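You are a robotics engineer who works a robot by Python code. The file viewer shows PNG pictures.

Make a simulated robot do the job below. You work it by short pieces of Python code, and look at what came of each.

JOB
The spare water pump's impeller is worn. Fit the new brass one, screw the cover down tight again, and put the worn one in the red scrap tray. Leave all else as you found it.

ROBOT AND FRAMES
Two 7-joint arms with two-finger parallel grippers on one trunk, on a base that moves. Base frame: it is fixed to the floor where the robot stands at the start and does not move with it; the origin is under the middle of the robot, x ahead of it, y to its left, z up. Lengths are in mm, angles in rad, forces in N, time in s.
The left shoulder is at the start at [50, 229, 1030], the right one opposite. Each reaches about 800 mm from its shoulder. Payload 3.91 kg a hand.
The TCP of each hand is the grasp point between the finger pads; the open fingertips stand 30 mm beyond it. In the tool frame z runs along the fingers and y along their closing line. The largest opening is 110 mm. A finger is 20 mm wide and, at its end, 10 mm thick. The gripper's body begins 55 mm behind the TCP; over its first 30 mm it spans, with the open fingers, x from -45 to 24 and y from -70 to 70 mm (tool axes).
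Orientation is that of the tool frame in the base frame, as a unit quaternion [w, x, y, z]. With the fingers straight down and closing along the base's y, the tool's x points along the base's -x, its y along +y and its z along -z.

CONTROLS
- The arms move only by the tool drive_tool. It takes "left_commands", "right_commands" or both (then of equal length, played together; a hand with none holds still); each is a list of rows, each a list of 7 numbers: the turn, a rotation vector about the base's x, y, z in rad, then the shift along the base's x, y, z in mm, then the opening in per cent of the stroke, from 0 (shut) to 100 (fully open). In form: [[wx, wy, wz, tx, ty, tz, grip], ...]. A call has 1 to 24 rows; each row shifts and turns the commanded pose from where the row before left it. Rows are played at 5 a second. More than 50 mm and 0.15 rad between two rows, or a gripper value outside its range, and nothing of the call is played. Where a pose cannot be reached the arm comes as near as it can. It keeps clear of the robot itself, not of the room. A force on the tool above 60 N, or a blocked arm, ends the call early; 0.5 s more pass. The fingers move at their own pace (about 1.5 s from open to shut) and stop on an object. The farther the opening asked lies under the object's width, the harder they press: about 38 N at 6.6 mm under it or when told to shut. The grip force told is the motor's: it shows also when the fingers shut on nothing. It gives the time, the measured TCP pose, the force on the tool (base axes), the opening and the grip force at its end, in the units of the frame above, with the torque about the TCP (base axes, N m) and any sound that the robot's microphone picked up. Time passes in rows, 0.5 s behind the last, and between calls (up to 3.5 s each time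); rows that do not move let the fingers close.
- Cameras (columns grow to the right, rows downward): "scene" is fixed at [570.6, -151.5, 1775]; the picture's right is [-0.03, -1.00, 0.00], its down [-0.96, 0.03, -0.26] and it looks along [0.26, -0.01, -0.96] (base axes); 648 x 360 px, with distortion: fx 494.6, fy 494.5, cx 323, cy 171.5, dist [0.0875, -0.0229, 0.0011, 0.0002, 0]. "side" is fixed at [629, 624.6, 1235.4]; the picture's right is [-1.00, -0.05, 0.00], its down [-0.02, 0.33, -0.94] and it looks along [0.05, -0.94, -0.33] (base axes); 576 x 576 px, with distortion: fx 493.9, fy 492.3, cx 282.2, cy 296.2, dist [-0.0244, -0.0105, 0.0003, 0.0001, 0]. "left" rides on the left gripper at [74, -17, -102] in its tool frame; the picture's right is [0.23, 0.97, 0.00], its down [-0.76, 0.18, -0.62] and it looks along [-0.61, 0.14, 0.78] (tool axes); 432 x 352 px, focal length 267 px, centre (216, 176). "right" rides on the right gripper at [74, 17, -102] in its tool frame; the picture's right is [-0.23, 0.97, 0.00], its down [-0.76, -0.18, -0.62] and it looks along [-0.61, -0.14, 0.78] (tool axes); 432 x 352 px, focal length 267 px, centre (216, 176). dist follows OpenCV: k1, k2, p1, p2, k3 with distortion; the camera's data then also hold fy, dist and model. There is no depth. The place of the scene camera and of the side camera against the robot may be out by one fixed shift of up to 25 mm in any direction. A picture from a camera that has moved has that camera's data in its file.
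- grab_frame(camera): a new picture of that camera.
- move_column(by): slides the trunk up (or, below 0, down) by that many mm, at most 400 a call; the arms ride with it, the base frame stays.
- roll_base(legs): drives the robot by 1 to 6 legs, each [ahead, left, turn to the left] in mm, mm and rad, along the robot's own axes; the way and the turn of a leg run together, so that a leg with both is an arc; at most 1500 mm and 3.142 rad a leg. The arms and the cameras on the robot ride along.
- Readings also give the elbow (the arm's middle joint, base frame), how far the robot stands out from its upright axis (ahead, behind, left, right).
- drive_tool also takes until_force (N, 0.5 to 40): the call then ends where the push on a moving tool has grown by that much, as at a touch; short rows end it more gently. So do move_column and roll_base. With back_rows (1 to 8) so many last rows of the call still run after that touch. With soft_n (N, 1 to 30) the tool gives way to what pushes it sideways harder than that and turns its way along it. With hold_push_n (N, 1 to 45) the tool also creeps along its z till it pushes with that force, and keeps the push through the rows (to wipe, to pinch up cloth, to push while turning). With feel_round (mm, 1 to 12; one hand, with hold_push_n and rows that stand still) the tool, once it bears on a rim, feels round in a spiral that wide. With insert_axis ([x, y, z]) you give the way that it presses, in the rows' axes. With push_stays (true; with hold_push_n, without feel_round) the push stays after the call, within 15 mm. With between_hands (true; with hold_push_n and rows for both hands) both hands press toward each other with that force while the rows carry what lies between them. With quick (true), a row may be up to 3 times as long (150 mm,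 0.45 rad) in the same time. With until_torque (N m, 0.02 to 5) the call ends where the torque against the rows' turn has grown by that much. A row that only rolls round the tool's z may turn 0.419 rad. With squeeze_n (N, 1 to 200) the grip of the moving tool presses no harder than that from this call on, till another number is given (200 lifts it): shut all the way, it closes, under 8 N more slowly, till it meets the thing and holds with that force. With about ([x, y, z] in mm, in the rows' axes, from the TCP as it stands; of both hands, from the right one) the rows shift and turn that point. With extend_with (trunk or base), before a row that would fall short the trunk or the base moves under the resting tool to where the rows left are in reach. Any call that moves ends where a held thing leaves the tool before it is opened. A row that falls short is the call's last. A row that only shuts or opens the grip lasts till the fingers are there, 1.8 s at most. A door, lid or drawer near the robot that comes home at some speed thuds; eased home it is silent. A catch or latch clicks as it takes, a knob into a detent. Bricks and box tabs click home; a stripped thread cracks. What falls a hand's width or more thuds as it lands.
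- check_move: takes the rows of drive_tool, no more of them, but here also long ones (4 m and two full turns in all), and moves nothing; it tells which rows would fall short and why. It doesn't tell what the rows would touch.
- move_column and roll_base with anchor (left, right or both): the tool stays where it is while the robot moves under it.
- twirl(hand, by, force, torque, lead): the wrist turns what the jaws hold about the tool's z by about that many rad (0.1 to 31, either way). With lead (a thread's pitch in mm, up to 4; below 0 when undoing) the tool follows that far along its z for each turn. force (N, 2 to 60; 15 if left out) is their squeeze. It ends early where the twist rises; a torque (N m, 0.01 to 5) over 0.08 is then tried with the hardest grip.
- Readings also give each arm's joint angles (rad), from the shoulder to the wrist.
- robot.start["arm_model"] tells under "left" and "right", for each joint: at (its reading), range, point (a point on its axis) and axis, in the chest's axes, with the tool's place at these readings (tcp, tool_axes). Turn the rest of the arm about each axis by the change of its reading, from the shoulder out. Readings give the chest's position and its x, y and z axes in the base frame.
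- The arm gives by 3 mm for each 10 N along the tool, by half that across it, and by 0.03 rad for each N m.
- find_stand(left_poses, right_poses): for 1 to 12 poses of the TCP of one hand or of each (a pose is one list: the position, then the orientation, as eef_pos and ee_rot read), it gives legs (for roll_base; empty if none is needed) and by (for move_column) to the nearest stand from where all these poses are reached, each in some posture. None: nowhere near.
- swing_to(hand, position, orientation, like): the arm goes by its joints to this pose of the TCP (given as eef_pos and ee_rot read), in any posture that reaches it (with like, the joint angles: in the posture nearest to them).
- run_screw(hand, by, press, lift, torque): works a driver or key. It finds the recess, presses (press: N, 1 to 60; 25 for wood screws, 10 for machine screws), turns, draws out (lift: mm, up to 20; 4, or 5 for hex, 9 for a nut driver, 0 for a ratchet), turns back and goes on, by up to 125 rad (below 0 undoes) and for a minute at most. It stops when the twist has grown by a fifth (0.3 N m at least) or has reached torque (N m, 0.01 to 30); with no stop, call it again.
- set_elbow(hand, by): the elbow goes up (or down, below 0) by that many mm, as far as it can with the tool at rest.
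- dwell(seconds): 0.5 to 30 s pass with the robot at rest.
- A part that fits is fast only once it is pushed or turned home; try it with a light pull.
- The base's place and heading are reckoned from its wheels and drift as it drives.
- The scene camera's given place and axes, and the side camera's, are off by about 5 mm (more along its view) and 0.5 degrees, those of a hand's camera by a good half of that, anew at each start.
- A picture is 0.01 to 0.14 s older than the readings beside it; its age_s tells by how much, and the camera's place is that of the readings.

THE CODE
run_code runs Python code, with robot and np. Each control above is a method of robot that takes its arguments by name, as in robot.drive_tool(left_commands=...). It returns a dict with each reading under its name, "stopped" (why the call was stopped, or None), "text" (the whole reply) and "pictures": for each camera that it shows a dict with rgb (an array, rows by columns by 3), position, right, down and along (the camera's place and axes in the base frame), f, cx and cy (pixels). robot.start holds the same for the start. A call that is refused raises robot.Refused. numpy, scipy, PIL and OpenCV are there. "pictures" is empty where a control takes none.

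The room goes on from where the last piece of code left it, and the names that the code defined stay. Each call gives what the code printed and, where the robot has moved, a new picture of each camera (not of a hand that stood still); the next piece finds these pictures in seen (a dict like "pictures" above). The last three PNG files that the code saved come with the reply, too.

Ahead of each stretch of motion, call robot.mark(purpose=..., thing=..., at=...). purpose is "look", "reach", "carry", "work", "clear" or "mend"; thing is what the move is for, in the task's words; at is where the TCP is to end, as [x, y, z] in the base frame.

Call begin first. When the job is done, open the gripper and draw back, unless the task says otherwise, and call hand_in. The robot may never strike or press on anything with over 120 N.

Request:
begin()

```text
The code runs in /workdir/runs/start0.
clock: 0.0
left_eef_pos: [402.2, 106.2, 1114.9]
left_ee_rot: [-0.001, -0.001, 1.0, 0.0]
left_contact_force: [-0.1, -0.4, 0.3]
left_ft_torque: [0.01, -0.01, -0.03]
left_opening: 109.9
left_finger_force: 0.1
left_joint angles: [2.059, 0.478, -1.332, 1.555, -1.1, 2.011, -1.902]
left_elbow: [298.3, 354.5, 1169.8]
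right_eef_pos: [465.7, -245.2, 1071.1]
right_ee_rot: [0.0, 0.002, 1.0, 0.0]
right_contact_force: [-0.2, -0.8, 0.4]
right_ft_torque: [0.0, -0.04, 0.02]
right_opening: 110.2
right_finger_force: 0.1
right_joint angles: [1.986, 0.759, -1.431, 1.487, -1.281, 2.011, -2.323]
right_elbow: [266.4, -428.2, 1127.0]
trunk travel left (down, up): [-250.0, 253.0]
robot x, y, heading: [1.9, -1.5, -0.001]
stands out: [513.0, 295.0, 422.0, 494.0]
chest position: [-0.1, -0.4, 1030.1]
chest axes: [[1.0, 0.0, 0.0], [0.0, 1.0, 0.0], [0.0, 0.0, 1.0]]
at 0 s; pictures: scene, right, left, side
```

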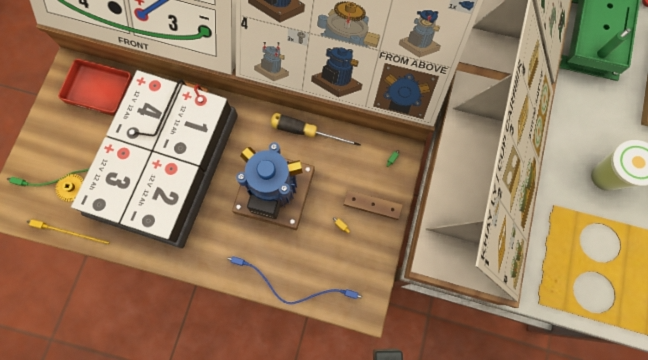

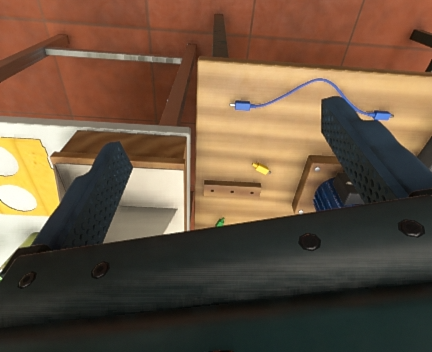

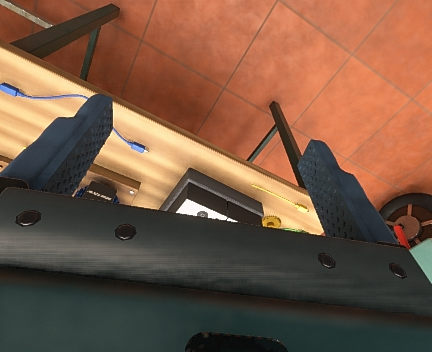

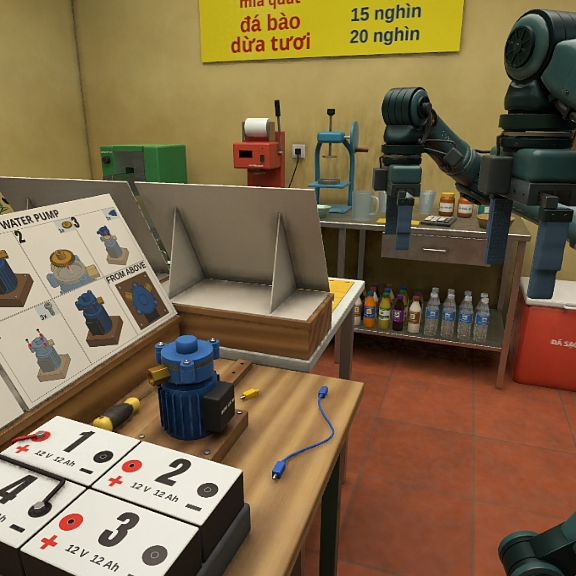

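```python
from PIL import Image
import cv2, json
print(robot.start.keys())
P=robot.start['pictures']
for k,v in P.items():
    print(k,{a:(b if a!='rgb' else b.shape) for a,b in v.items()})
print(robot.start['arm_model'])
def crop(pic,box,s,name):
    im=Image.fromarray(pic['rgb']).crop(box)
    im=im.resize((int(im.width*s),int(im.height*s)),Image.LANCZOS); im.save(name)
crop(P['scene'],(200,100,440,280),5,'a.png')
crop(P['scene'],(220,0,470,130),5,'b.png')
crop(P['side'],(0,180,290,470),4,'c.png')
```

```text
dict_keys(['stopped', 'text', 'clock', 'left_eef_pos', 'left_ee_rot', 'left_contact_force', 'left_ft_torque', 'left_opening', 'left_finger_force', 'left_joint angles', 'left_elbow', 'right_eef_pos', 'right_ee_rot', 'right_contact_force', 'right_ft_torque', 'right_opening', 'right_finger_force', 'right_joint angles', 'right_elbow', 'trunk travel left (down, up)', 'robot x, y, heading', 'stands out', 'chest position', 'chest axes', 'pictures', 'arm_model'])
scene {'position': array([ 570.6, -151.5, 1775. ]), 'right': array([-0.0278, -0.9996,  0.    ]), 'down': array([-0.9644,  0.0268, -0.2633]), 'along': array([ 0.2631, -0.0073, -0.9647]), 'f': 494.6, 'cx': 323.0, 'cy': 171.5, 'fy': 494.5, 'dist': array([ 0.0875, -0.0229,  0.0011,  0.0002,  0.    ]), 'model': 'radial', 'age_s': 0.067, 'rgb': (360, 648, 3)}
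right {'position': array([ 391.9, -227.8, 1175.1]), 'right': array([2.298e-01, 9.733e-01, 7.000e-04]), 'down': array([ 0.7604, -0.1799,  0.6239]), 'along': array([ 0.6074, -0.1428, -0.7814]), 'f': 266.6, 'cx': 216.0, 'cy': 176.0, 'age_s': 0.049, 'rgb': (352, 432, 3)}
left {'position': array([ 329.5,   90.2, 1215.9]), 'right': array([-2.265e-01,  9.740e-01, -8.000e-04]), 'down': array([0.7615, 0.1775, 0.6234]), 'along': array([ 0.6073,  0.1406, -0.7819]), 'f': 266.6, 'cx': 216.0, 'cy': 176.0, 'age_s': 0.038, 'rgb': (352, 432, 3)}
side {'position': array([ 629. ,  624.6, 1235.4]), 'right': array([-0.9988, -0.0481,  0.    ]), 'down': array([-0.0158,  0.3287, -0.9443]), 'along': array([ 0.0454, -0.9432, -0.3291]), 'f': 493.9, 'cx': 282.2, 'cy': 296.2, 'fy': 492.3, 'dist': array([-0.0244, -0.0105,  0.0003,  0.0001,  0.    ]), 'model': 'radial', 'age_s': 0.078, 'rgb': (576, 576, 3)}
{'left': {'at': [2.06019, 0.47857, -1.33134, 1.55561, -1.09938, 2.00992, -1.90171], 'range': [[-1.15192, 2.96706], [-0.40143, 2.56563], [-2.56563, 2.56563], [0.03491, 2.51327], [-2.86234, 2.86234], [-2.00713, 2.00713], [-3.00197, 3.00197]], 'point': [[50.0, 164.6, 0.0], [50.0, 229.0, 0.0], [122.9, 271.8, 38.8], [298.5, 354.5, 137.7], [342.5, 281.9, 186.8], [402.7, 107.4, 273.7], [402.7, 107.3, 218.7]], 'axis': [[0.0, -1.0, 0.0], [-0.4701, 0.0, 0.8826], [-0.7835, -0.4605, -0.4173], [0.5531, -0.2105, -0.8061], [-0.2952, 0.8553, -0.4259], [0.9453, 0.3262, 0.0], [-0.0002, 0.0007, 1.0]], 'slides': [False, False, False, False, False, False, False], 'tcp': [402.7, 107.2, 83.7], 'tool_axes': [[-1.0, -0.0014, -0.0002], [-0.0014, 1.0, -0.0007], [0.0002, -0.0007, -1.0]]}, 'right': {'at': [1.98706, 0.75869, -1.43065, 1.48772, -1.28072, 2.00992, -2.32356], 'range': [[-1.15192, 2.96706], [-0.40143, 2.56563], [-2.56563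, 2.56563], [0.03491, 2.51327], [-2.86234, 2.86234], [-2.00713, 2.00713], [-3.00197, 3.00197]], 'point': [[50.0, -164.6, 0.0], [50.0, -229.0, 0.0], [111.7, -293.0, 27.3], [267.1, -427.9, 99.0], [338.9, -379.5, 145.1], [465.3, -245.1, 232.0], [465.4, -245.1, 177.0]], 'axis': [[0.0, -1.0, 0.0], [0.4043, 0.0, -0.9146], [0.6638, -0.688, 0.2934], [-0.4882, -0.1013, 0.8668], [0.6198, 0.659, 0.4261], [-0.7284, 0.6852, -0.0003], [0.0008, 0.0005, -1.0]], 'slides': [False, False, False, False, False, False, False], 'tcp': [465.5, -245.0, 42.0], 'tool_axes': [[-1.0, 0.002, -0.0008], [0.002, 1.0, 0.0005], [0.0008, 0.0005, -1.0]]}}
at 0 s; pictures: a.png, b.png, c.png
```

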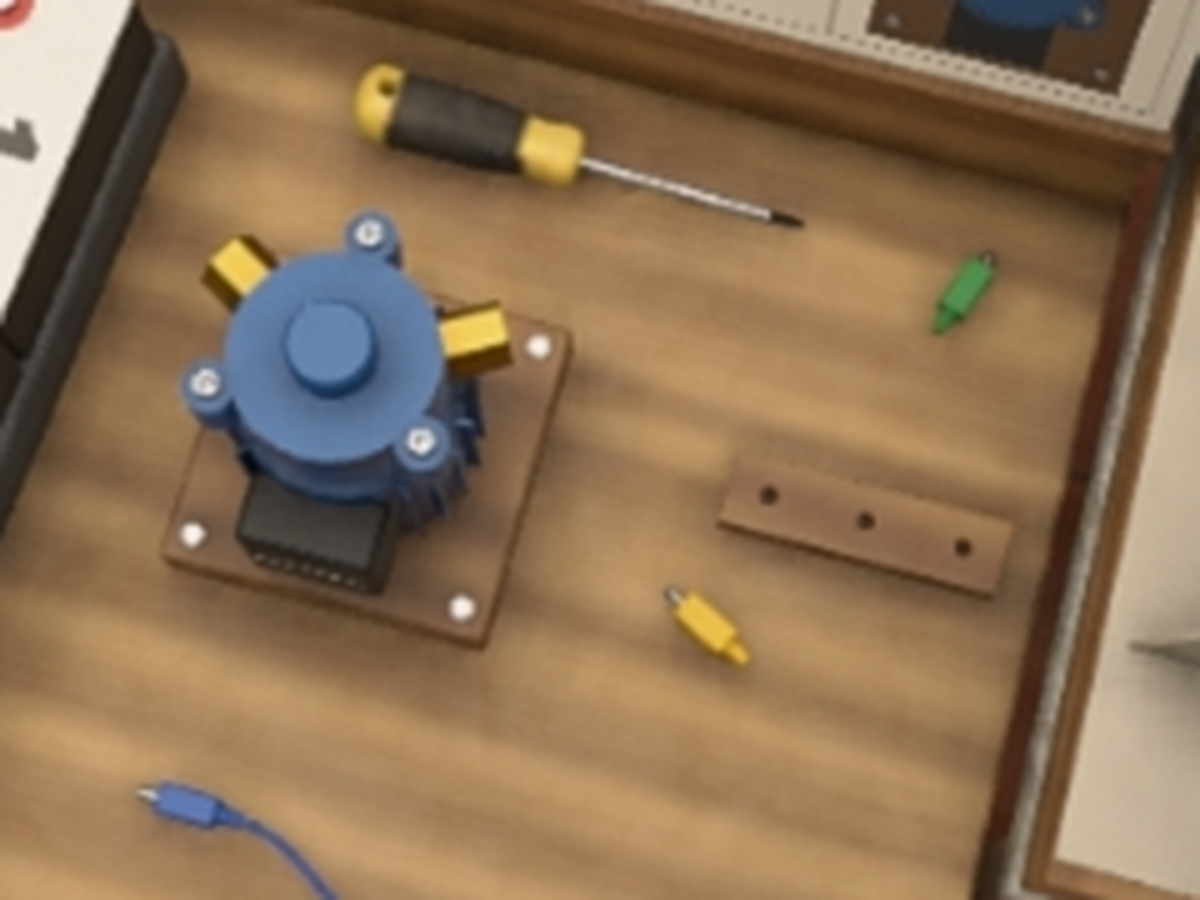

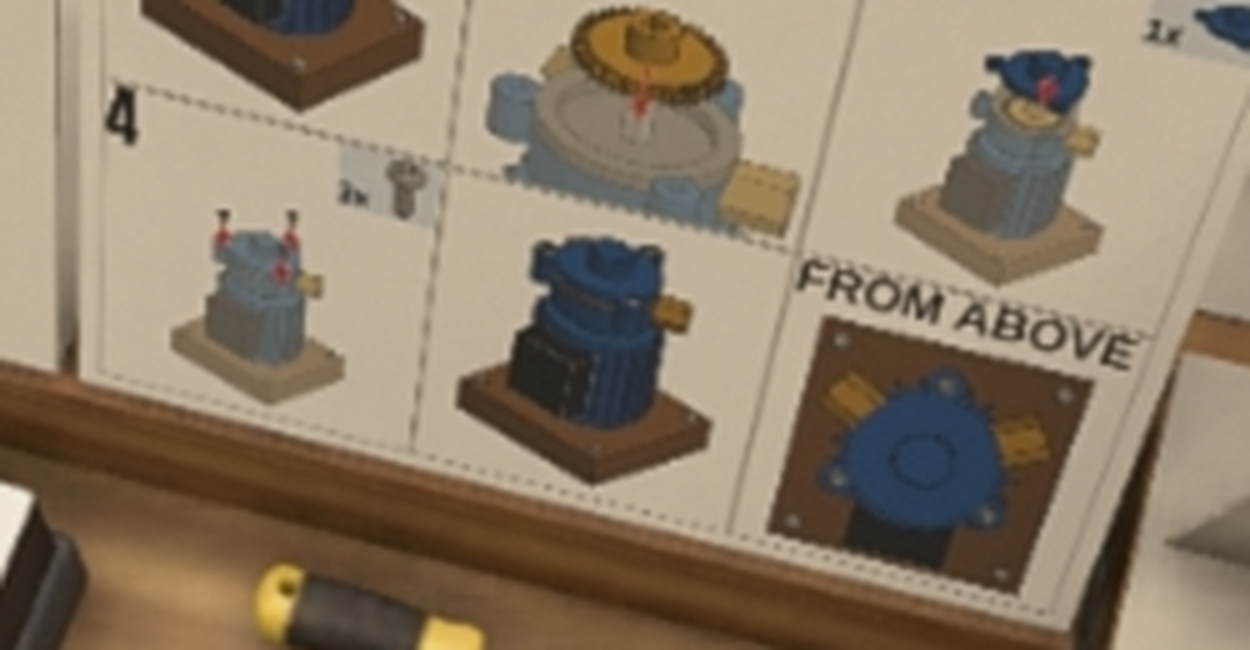

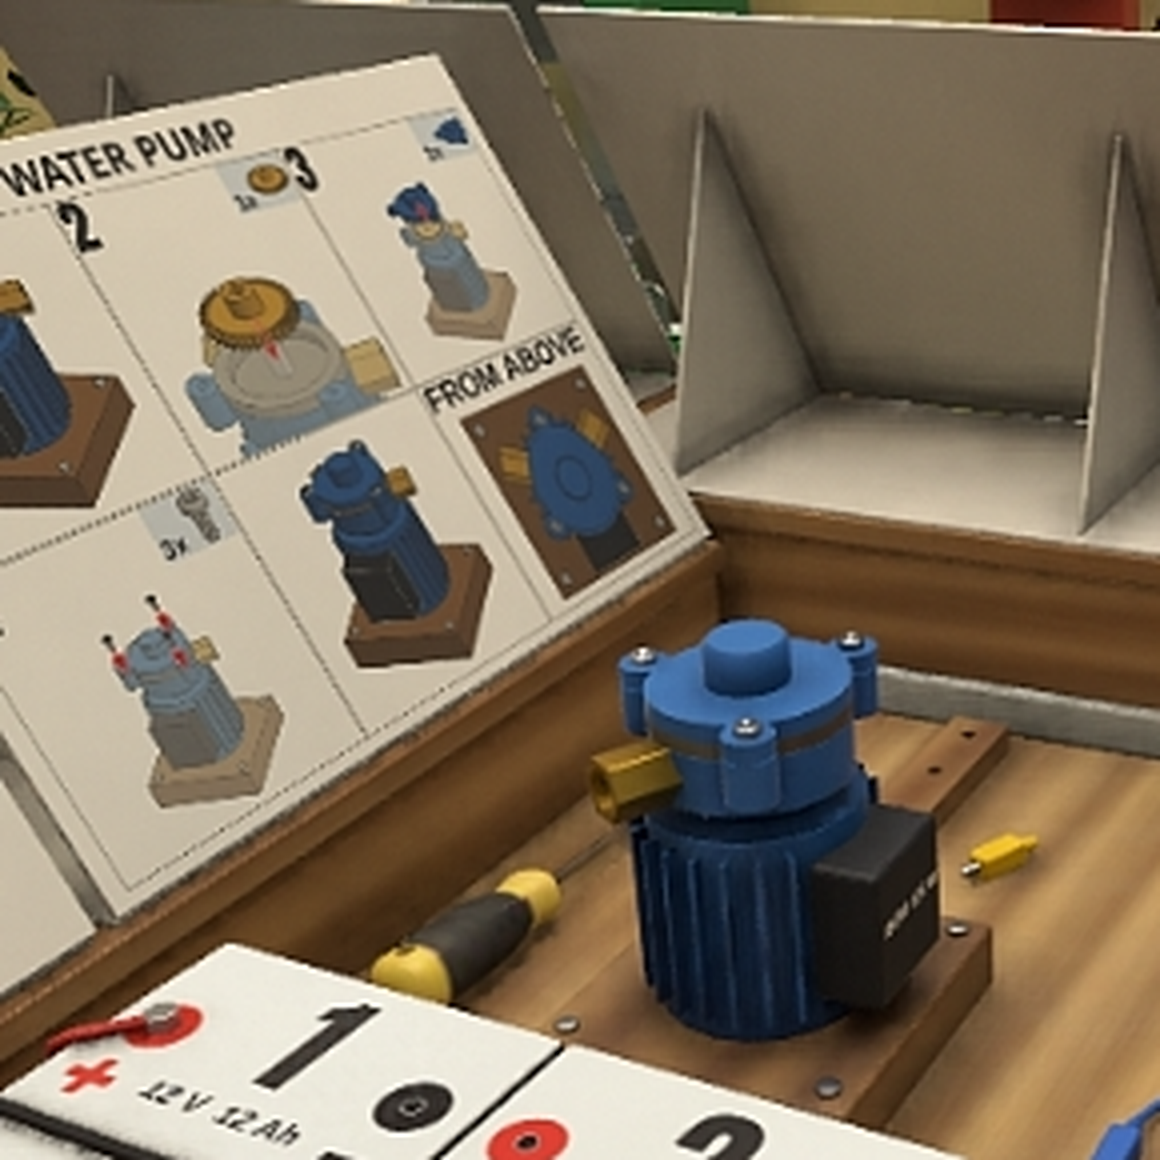

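```python
crop(P['scene'],(0,40,250,270),5,'a.png')
crop(P['left'],(130,140,380,260),5,'b.png')
crop(P['right'],(180,60,432,240),5,'c.png')
```

```text
at 0 s; pictures: a.png, b.png, c.png
```

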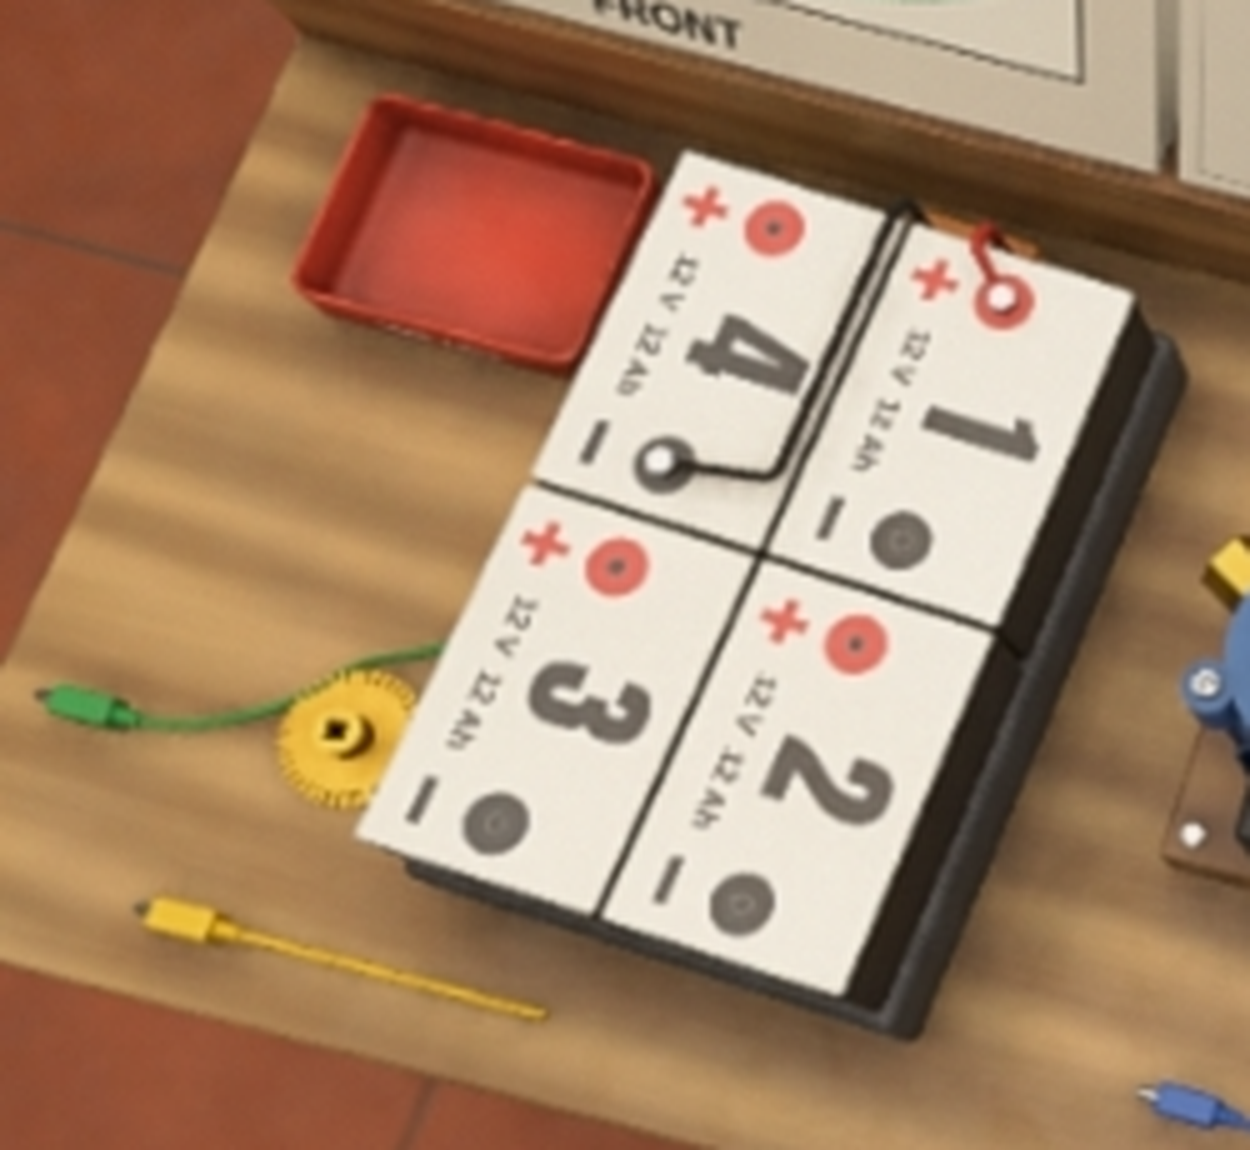

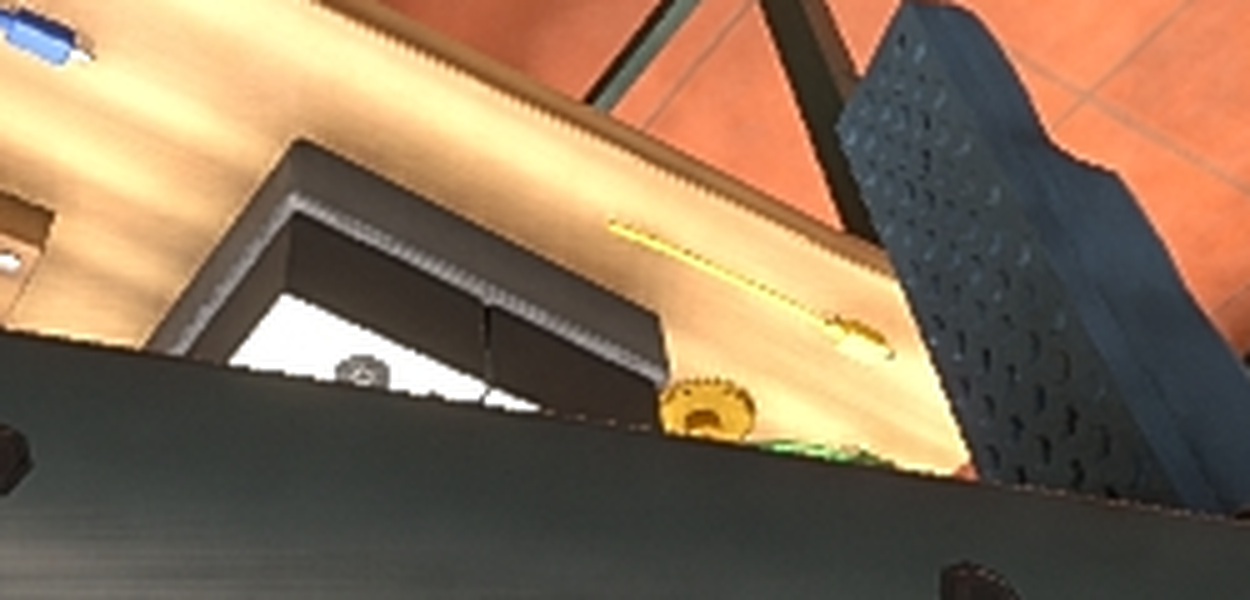

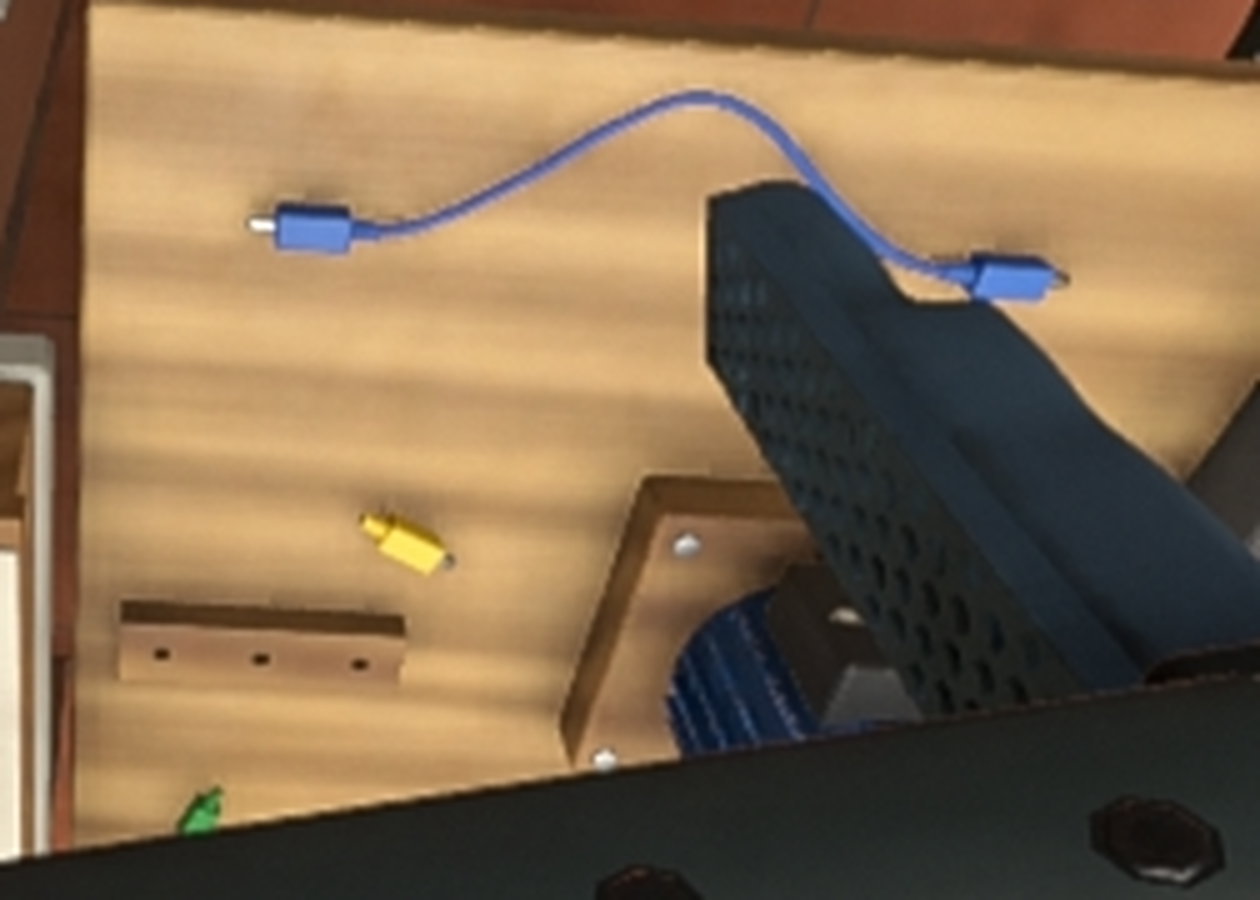

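```python
from scipy.spatial.transform import Rotation as Rot
from scipy.optimize import least_squares
np.set_printoptions(precision=2,suppress=True,linewidth=150)
def KD(p):
    return np.array([[p['f'],0,p['cx']],[0,p.get('fy',p['f']),p['cy']],[0,0,1.]]), np.array(p.get('dist',np.zeros(5)),float)
def Rc(p):
    M=np.array([p['right'],p['down'],p['along']],float).T
    u,s,vt=np.linalg.svd(M); return u@vt
def ray(p,uv):
    K,D=KD(p)
    x=cv2.undistortPoints(np.array([[uv]],float),K,D)[0,0]
    d=Rc(p)@np.array([x[0],x[1],1]); return np.array(p['position'],float),d/np.linalg.norm(d)
def proj(p,X):
    K,D=KD(p); X=np.atleast_2d(np.array(X,float))
    Y=(X-p['position'])@Rc(p)
    return cv2.projectPoints(Y,np.zeros(3),np.zeros(3),K,D)[0][:,0,:].squeeze()
def onz(p,uv,z):
    o,d=ray(p,uv); return o+d*(z-o[2])/d[2]
def tri(obs):
    A=np.zeros((3,3));b=np.zeros(3);rs=[]
    for p,uv in obs:
        o,d=ray(p,uv);M=np.eye(3)-np.outer(d,d);A+=M;b+=M@o;rs.append((o,M))
    X=np.linalg.solve(A,b)
    return X,[round(float(np.linalg.norm(M@(X-o))),1) for o,M in rs]
def c2(box,s): return lambda x,y:(box[0]+x/s-0.5,box[1]+y/s-0.5)
sc=c2((200,100),5); sd=c2((0,180),4); rr=c2((180,60),5); sl=c2((0,40),5); ll=c2((130,140),5)
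S,D_,R_,L_=P['scene'],P['side'],P['right'],P['left']
pts={
'scrA(far)':[(S,sc(369,233)),(D_,sd(642,655))],
'scrB(left)':[(S,sc(205,382)),(D_,sd(746,726))],
'scrC(right)':[(S,sc(421,440)),(D_,sd(851,638))],
'knob':[(S,sc(329,343)),(D_,sd(746,637))],
'boltNL':[(S,sc(192,534)),(D_,sd(828,1086))],
'boltNR':[(S,sc(462,607)),(D_,sd(957,929))],
'boltNR_r':[(S,sc(462,607)),(R_,rr(686,544))],
'boltNR_sr':[(D_,sd(957,929)),(R_,rr(686,544))],
'boltFR_r':[(S,sc(539,346)),(R_,rr(605,759))],
'h1':[(S,sc(769,495)),(R_,rr(360,664))],
'h2':[(S,sc(866,520)),(R_,rr(261,659))],
'h3':[(S,sc(963,547)),(R_,rr(162,654))],
'h2s':[(S,sc(866,520)),(D_,sd(935,770))],
'h3s':[(S,sc(963,547)),(D_,sd(968,735))],
'yplug':[(S,sc(672,596)),(D_,sd(968,873))],
'yplug_r':[(S,sc(672,596)),(R_,rr(449,561))],
'blue_r':[(S,sc(142,794)),(R_,rr(1066,279))],
'blue_l':[(S,sc(142,794)),(L_,ll(92,55))],
'blue_lr':[(R_,rr(1066,279)),(L_,ll(92,55))],
'yend':[(S,sl(545,1015)),(L_,ll(610,222))],
'bat2-':[(S,sl(742,903)),(L_,ll(362,373))],
'bat1-':[(S,sl(900,541)),(D_,sd(413,1105))],
'imp':[(S,sl(345,738)),(L_,ll(707,410))],
}
for k,v in pts.items(): print(k,*tri(v))
```

```text
scrA(far) [855.03 -68.66 912.6 ] [1.5, 1.5]
scrB(left) [800.17  -9.72 912.68] [1.6, 1.6]
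scrC(right) [776.19 -87.11 913.33] [1.7, 1.7]
knob [809.71 -55.72 927.03] [1.3, 1.3]
boltNL [772.21  16.76 777.74] [1.5, 1.5]
boltNR [738.76 -93.03 776.75] [1.8, 1.8]
boltNR_r [747.58 -98.32 749.4 ] [7.4, 7.4]
boltNR_sr [ 738.61 -109.84  764.81] [1.3, 1.3]
boltFR_r [ 857.37 -134.39  756.77] [8.7, 8.7]
h1 [ 792.2  -232.23  739.15] [9.8, 9.8]
h2 [ 779.37 -273.45  739.7 ] [10.2, 10.2]
h3 [ 765.39 -313.96  741.83] [10.7, 10.7]
h2s [ 772.74 -260.77  762.45] [2.1, 2.1]
h3s [ 760.65 -300.26  762.35] [1.8, 1.8]
yplug [ 745.37 -179.2   752.17] [1.5, 1.5]
yplug_r [ 752.42 -188.38  728.01] [8.7, 8.7]
blue_r [677.23  41.58 722.84] [3.8, 3.8]
blue_l [666.92  29.9  746.78] [11.5, 11.5]
blue_lr [659.15  21.01 750.98] [1.9, 1.9]
yend [713.72 276.48 732.39] [11.2, 11.2]
bat2- [738.08 164.72 833.4 ] [11.6, 11.6]
bat1- [879.6  121.36 843.99] [1.3, 1.3]
imp [837.5  373.72 723.41] [11.2, 11.2]
at 0 s; pictures: none, as the robot has not moved
```

```python
obs={
'scrA':{'S':sc(369,233),'D':sd(642,655)},
'scrB':{'S':sc(205,382),'D':sd(746,726)},
'scrC':{'S':sc(421,440),'D':sd(851,638)},
'knob':{'S':sc(329,343),'D':sd(746,637)},
'boltNL':{'S':sc(192,534),'D':sd(828,1086),'L':ll(8,261)},
'boltNR':{'S':sc(462,607),'D':sd(957,929),'R':rr(686,544)},
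'boltFR':{'S':sc(539,346),'R':rr(605,759)},
'h1':{'S':sc(769,495),'R':rr(360,664)},
'h2':{'S':sc(866,520),'R':rr(261,659),'D':sd(935,770)},
'h3':{'S':sc(963,547),'R':rr(162,654),'D':sd(968,735)},
'yplug':{'S':sc(672,596),'R':rr(449,561),'D':sd(968,873)},
'blue':{'S':sc(142,794),'R':rr(1066,279),'L':ll(92,55)},
'yend':{'S':sl(545,1015),'L':ll(610,222)},
'bat2-':{'S':sl(742,903),'L':ll(362,373),'D':(208.0,489.5)},
'bat1-':{'S':sl(900,541),'D':sd(413,1105)},
'bat2c':{'S':sl(846,994),'L':ll(286,294)},
'imp':{'S':sl(345,738),'L':ll(707,410)},
'blue2':{'S':(361,296.5),'R':rr(251,224)},
}
cams={'S':S,'D':D_,'R':R_,'L':L_}
def adj(p,dt,dr):
    q=dict(p); R=Rot.from_rotvec(dr).as_matrix()@Rc(p)
    q['position']=np.array(p['position'])+dt; q['right'],q['down'],q['along']=R.T; return q
def solve(obs):
    names=list(obs); X0=np.array([tri([(cams[c],uv) for c,uv in obs[n].items()])[0] for n in names])
    def build(x):
        sh=x[:3]; out={}
        for i,c in enumerate('SDRL'):
            e=x[3+6*i:9+6*i]
            out[c]=adj(cams[c],e[:3]+(sh if c in 'SD' else 0),e[3:])
        return out
    def res(x):
        C=build(x); r=list(x[:3]/15)
        for i,c in enumerate('SDRL'):
            e=x[3+6*i:9+6*i]; k=1 if c in 'SD' else .55
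            r+=list(e[:3]/(3.5*k))+list(e[3:]/(0.006*k))
        X=x[27:].reshape(-1,3)
        for n,Xi in zip(names,X):
            for c,uv in obs[n].items(): r+=list((proj(C[c],Xi)-uv)/0.6)
        return np.array(r)
    s=least_squares(res,np.r_[np.zeros(27),X0.ravel()],loss='soft_l1',x_scale='jac')
    return s,build(s.x),dict(zip(names,s.x[27:].reshape(-1,3)))
s,C,X=solve(obs)
print(s.x[:3]); print(s.x[3:27].reshape(4,6)*[1,1,1,1e3,1e3,1e3])
for n in X: print(n,X[n],[np.round(proj(C[c],X[n])-uv,1) for c,uv in obs[n].items()])
```

```text
[ -7.87 -16.66  -0.49]
[[-1.07  0.16  0.62 -2.96  3.14 -2.88]
 [ 0.65 -0.78 -0.65  1.39  0.85 -1.  ]
 [-0.11 -0.06 -0.97 -0.93  0.82  0.49]
 [ 0.23  0.24  0.98  1.03 -1.84  1.56]]
scrA [846.06 -88.01 908.93] [array([-0., -0.]), array([0., 0.])]
scrB [791.07 -28.81 909.21] [array([0., 0.]), array([-0., -0.])]
scrC [ 766.91 -106.39  909.81] [array([0. , 0.1]), array([-0.1, -0. ])]
knob [800.65 -74.9  923.55] [array([-0. , -0.1]), array([0.1, 0. ])]
boltNL [762.95  -2.91 773.32] [array([ 0.2, -0.1]), array([0.1, 0. ]), array([0.2, 0.1])]
boltNR [ 729.1  -112.63  772.48] [array([-0. ,  0.1]), array([-0.,  0.]), array([-0. ,  0.1])]
boltFR [ 838.53 -146.68  773.67] [array([ 0.1, -0. ]), array([ 0.1, -0. ])]
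h1 [ 775.33 -241.48  757.  ] [array([ 0.1, -0. ]), array([ 0.1, -0. ])]
h2 [ 762.97 -281.5   757.46] [array([0.1, 0.2]), array([0.1, 0.1]), array([-0.1,  0.1])]
h3 [ 750.79 -321.21  757.32] [array([0.1, 0. ]), array([0.1, 0.1]), array([0.1, 0.1])]
yplug [ 735.75 -198.91  748.13] [array([-0.2, -0.2]), array([-0.1, -0.2]), array([ 0.1, -0.1])]
blue [660.7   21.24 749.24] [array([-0.7,  0. ]), array([-0.2, -0.1]), array([-0.3,  0.1])]
yend [702.48 262.76 744.1 ] [array([0.1, 0. ]), array([0.1, 0.1])]
bat2- [728.03 154.26 839.22] [array([0.1, 0.4]), array([0.1, 0. ]), array([-0.2, -0.1])]
bat1- [871.04 102.32 840.13] [array([-0. , -0.2]), array([0.1, 0. ])]
bat2c [693.76 115.83 836.07] [array([-0.4, -0.1]), array([-0.4, -0.2])]
imp [823.95 358.21 735.31] [array([0.2, 0. ]), array([0.3, 0.1])]
blue2 [ 577.05 -247.86  749.14] [array([ 0.1, -0. ]), array([ 0.1, -0. ])]
at 0 s; pictures: none, as the robot has not moved
```

```python
Sc,Dc=C['S'],C['D']
cen=(X['scrA']+X['scrB']+X['scrC'])/3; print('centre',cen,[ (np.linalg.norm((X[k]-cen)[:2]).round(1),np.degrees(np.arctan2(*(X[k]-cen)[[1,0]])).round(1)) for k in('scrA','scrB','scrC')])
print('collar end',*tri([(Sc,sc(581,160)),(Dc,sd(553,882))]))
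print('butt',*tri([(Sc,sc(356,100)),(Dc,sd(400,985))]))
for n,uv in dict(butt=(354,100),b1=(393,108),b2=(523,146),collar=(582,160),tip=(805,223),wa=(455,86),wb=(437,157)).items():
    print(n,onz(Sc,sc(*uv),755),onz(Sc,sc(*uv),745))
print('table corner',*tri([(Sc,(381,335)),(Dc,(364,383)),(C['R'],rr(88,3))]))
for n,uv in dict(FL=(59,46),NL=(0,234),NR=(381,335),FR=(424,141),rail1=(270,101),rail2=(424,141)).items(): print(n,onz(Sc,uv,742))
bb=c2((220,0),5)
print('board BR',*tri([(Sc,bb(1070,632)),(Dc,sd(712,537))]))
print('board BL',*tri([(Sc,bb(80,382)),(Dc,sd(118,918))]))
print('board pt',*tri([(Sc,bb(1093,380)),(Dc,sd(583,366))]))
print('board pt2',*tri([(Sc,bb(1225,22)),(Dc,sd(450,130))]))
for n,uv in dict(a=(378,97),b=(655,168),c=(575,368),d=(293,283)).items(): print('tray',n,onz(Sc,sl(*uv),770))
for n,uv in dict(a=(684,151),b=(1135,292),c=(846,994),d=(355,834)).items(): print('bat',n,onz(Sc,sl(*uv),839))
print('imp',onz(Sc,sl(349,738),747),onz(Sc,sl(337,733),762),onz(Sc,sl(277,738),747))
crop(S,(255,100,375,155),10,'a.png')
crop(D_,(135,325,245,400),11,'b.png')
crop(S,(230,135,310,205),14,'c.png')
```

```text
centre [801.35 -74.4  909.31] [(np.float64(46.7), np.float64(-16.9)), (np.float64(46.7), np.float64(102.7)), (np.float64(47.0), np.float64(-137.1))]
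collar end [ 924.48 -166.69  757.11] [2.0, 2.0]
butt [953.96 -69.48 765.6 ] [0.0, 0.0]
butt [958.06 -67.58 755.  ] [961.95 -66.6  745.  ]
b1 [953.85 -84.63 755.  ] [957.69 -83.81 745.  ]
b2 [ 934.56 -141.21  755.  ] [ 938.21 -140.95  745.  ]
collar [ 927.33 -166.81  755.  ] [ 930.91 -166.8   745.  ]
tip [ 895.54 -262.67  755.  ] [ 898.81 -263.6   745.  ]
wa [ 963.37 -111.93  755.  ] [ 967.31 -111.38  745.  ]
wb [ 930.55 -103.6   755.  ] [ 934.17 -102.97  745.  ]
table corner [ 500.18 -283.7   737.9 ] [3.2, 2.5, 0.8]
FL [1151.31  406.71  742.  ]
NL [728.91 478.16 742.  ]
NR [ 503.64 -283.5   742.  ]
FR [ 902.65 -403.18  742.  ]
rail1 [1007.32  -65.84  742.  ]
rail2 [ 902.65 -403.18  742.  ]
board BR [ 902.85 -403.71  834.59] [0.5, 0.5]
board BL [1025.33   -4.16  835.54] [0.8, 0.8]
board pt [ 963.94 -395.07  935.68] [0.6, 0.6]
board pt2 [1029.78 -414.5  1059.09] [0.0, 0.0]
tray a [1103.8   354.53  770.  ]
tray b [1068.03  234.65  770.  ]
tray c [975.22 262.26 770.  ]
tray d [1016.7   382.01  770.  ]
bat a [1040.64  195.9   839.  ]
bat b [974.52  12.58 839.  ]
bat c [693.09 114.13 839.  ]
bat d [760.45 298.68 839.  ]
imp [820.98 351.19 747.  ] [819.48 348.59 762.  ] [821.95 380.06 747.  ]
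at 0 s; pictures: a.png, b.png, c.png
```

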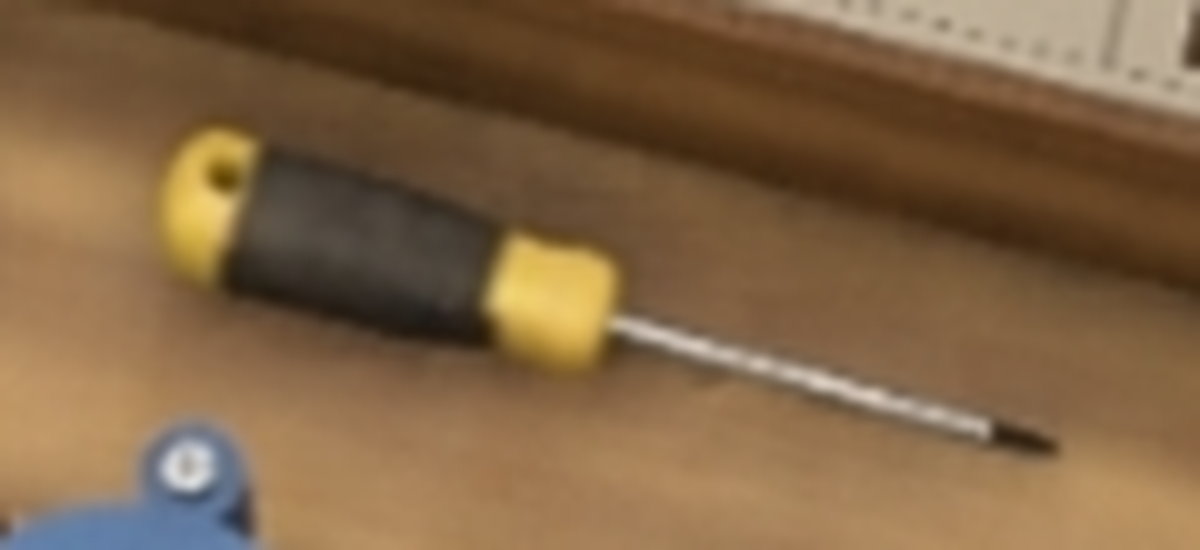

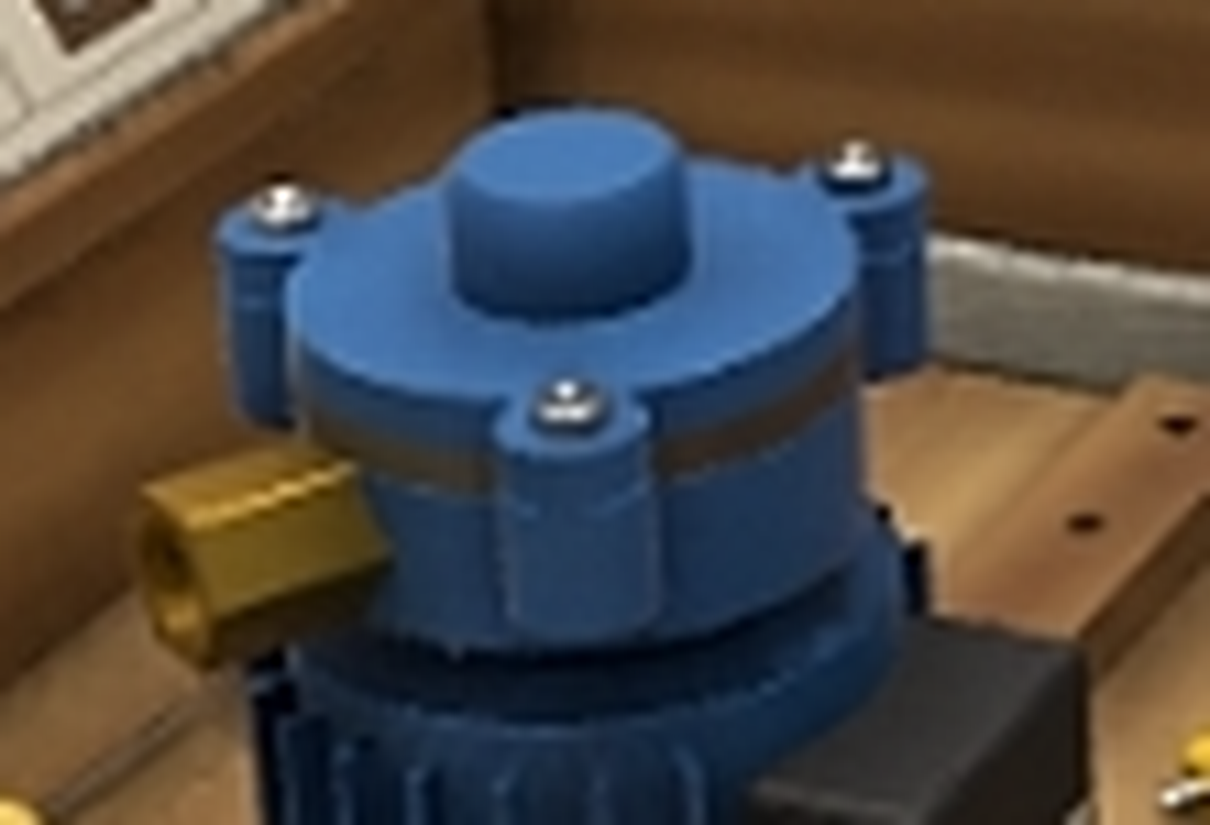

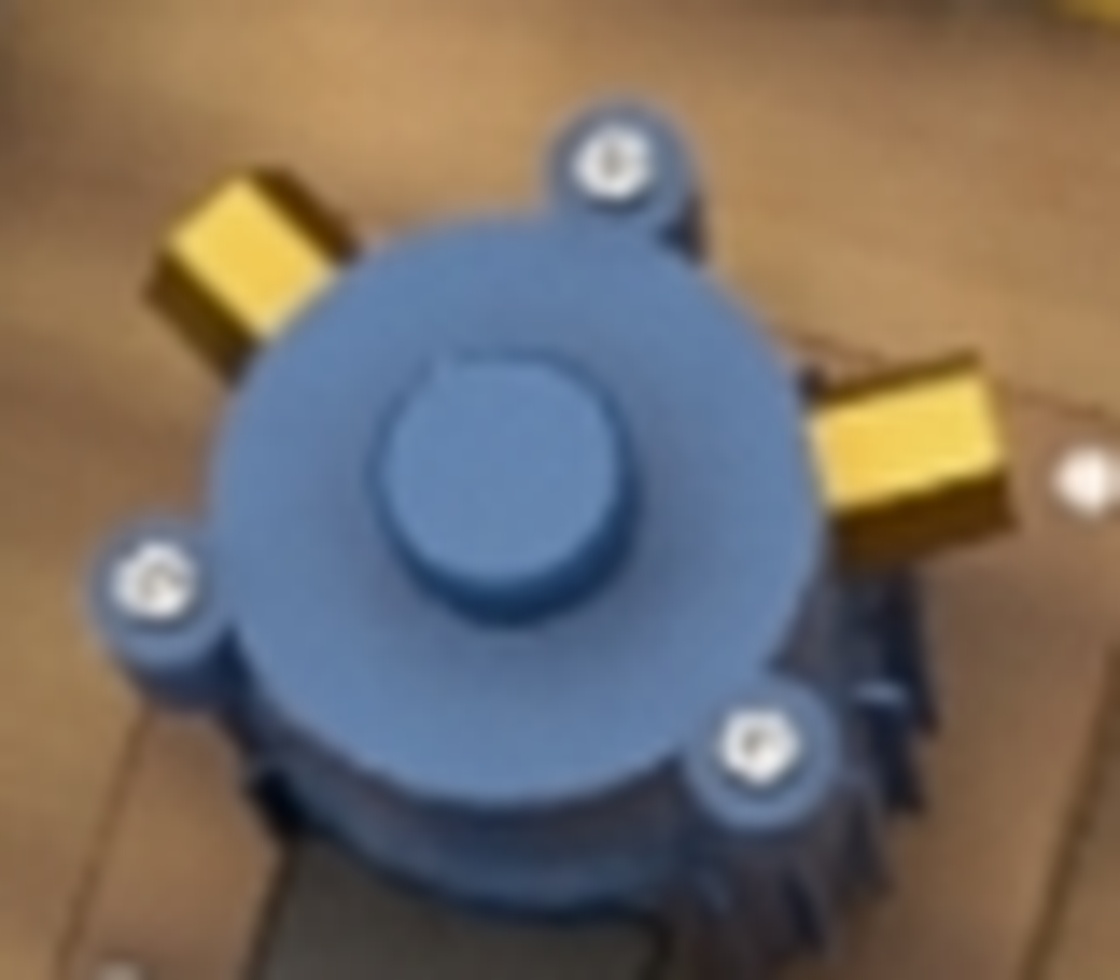

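```python
crop(L_,(0,0,432,260),3,'a.png')
crop(R_,(0,0,432,200),3,'b.png')
crop(D_,(260,330,576,576),4,'c.png')
th=np.radians(-16.9); nv=np.array([np.cos(th),np.sin(th),0]); tv=np.array([-np.sin(th),np.cos(th),0])
def nt(p): p=np.array(p,float); return np.array([p@nv,p@tv,p[2]])
for n,(p,uv) in dict(footR=(C['R'],(218,14)),footR_L=(C['L'],(113,8)),footL=(C['L'],(273,103)),wheel=(C['L'],(412,215))).items():
    print(n,onz(p,uv,0),nt(onz(p,uv,0)),onz(p,uv,100),onz(p,uv,200))
print(onz(Dc,(530,560),100),onz(Dc,(530,560),200))
print([m for m in dir(robot) if not m.startswith('_')])
```

```text
footR [ 539.59 -255.35    0.  ] [590.51 -87.46   0.  ] [ 527.   -253.01  100.  ] [ 514.41 -250.67  200.  ]
footR_L [ 555.26 -268.12    0.  ] [609.22 -95.13   0.  ] [ 536.73 -238.66  100.  ] [ 518.19 -209.19  200.  ]
footL [779.34 476.23   0.  ] [607.24 682.22   0.  ] [742.39 444.52 100.  ] [705.44 412.82 200.  ]
wheel [1304.34 1651.29    0.  ] [ 767.98 1959.15    0.  ] [1224.25 1523.02  100.  ] [1144.16 1394.76  200.  ]
[ -15.38 -450.49  100.  ] [  40.8  -357.25  200.  ]
['Refused', 'start']
at 0 s; pictures: a.png, b.png, c.png
```

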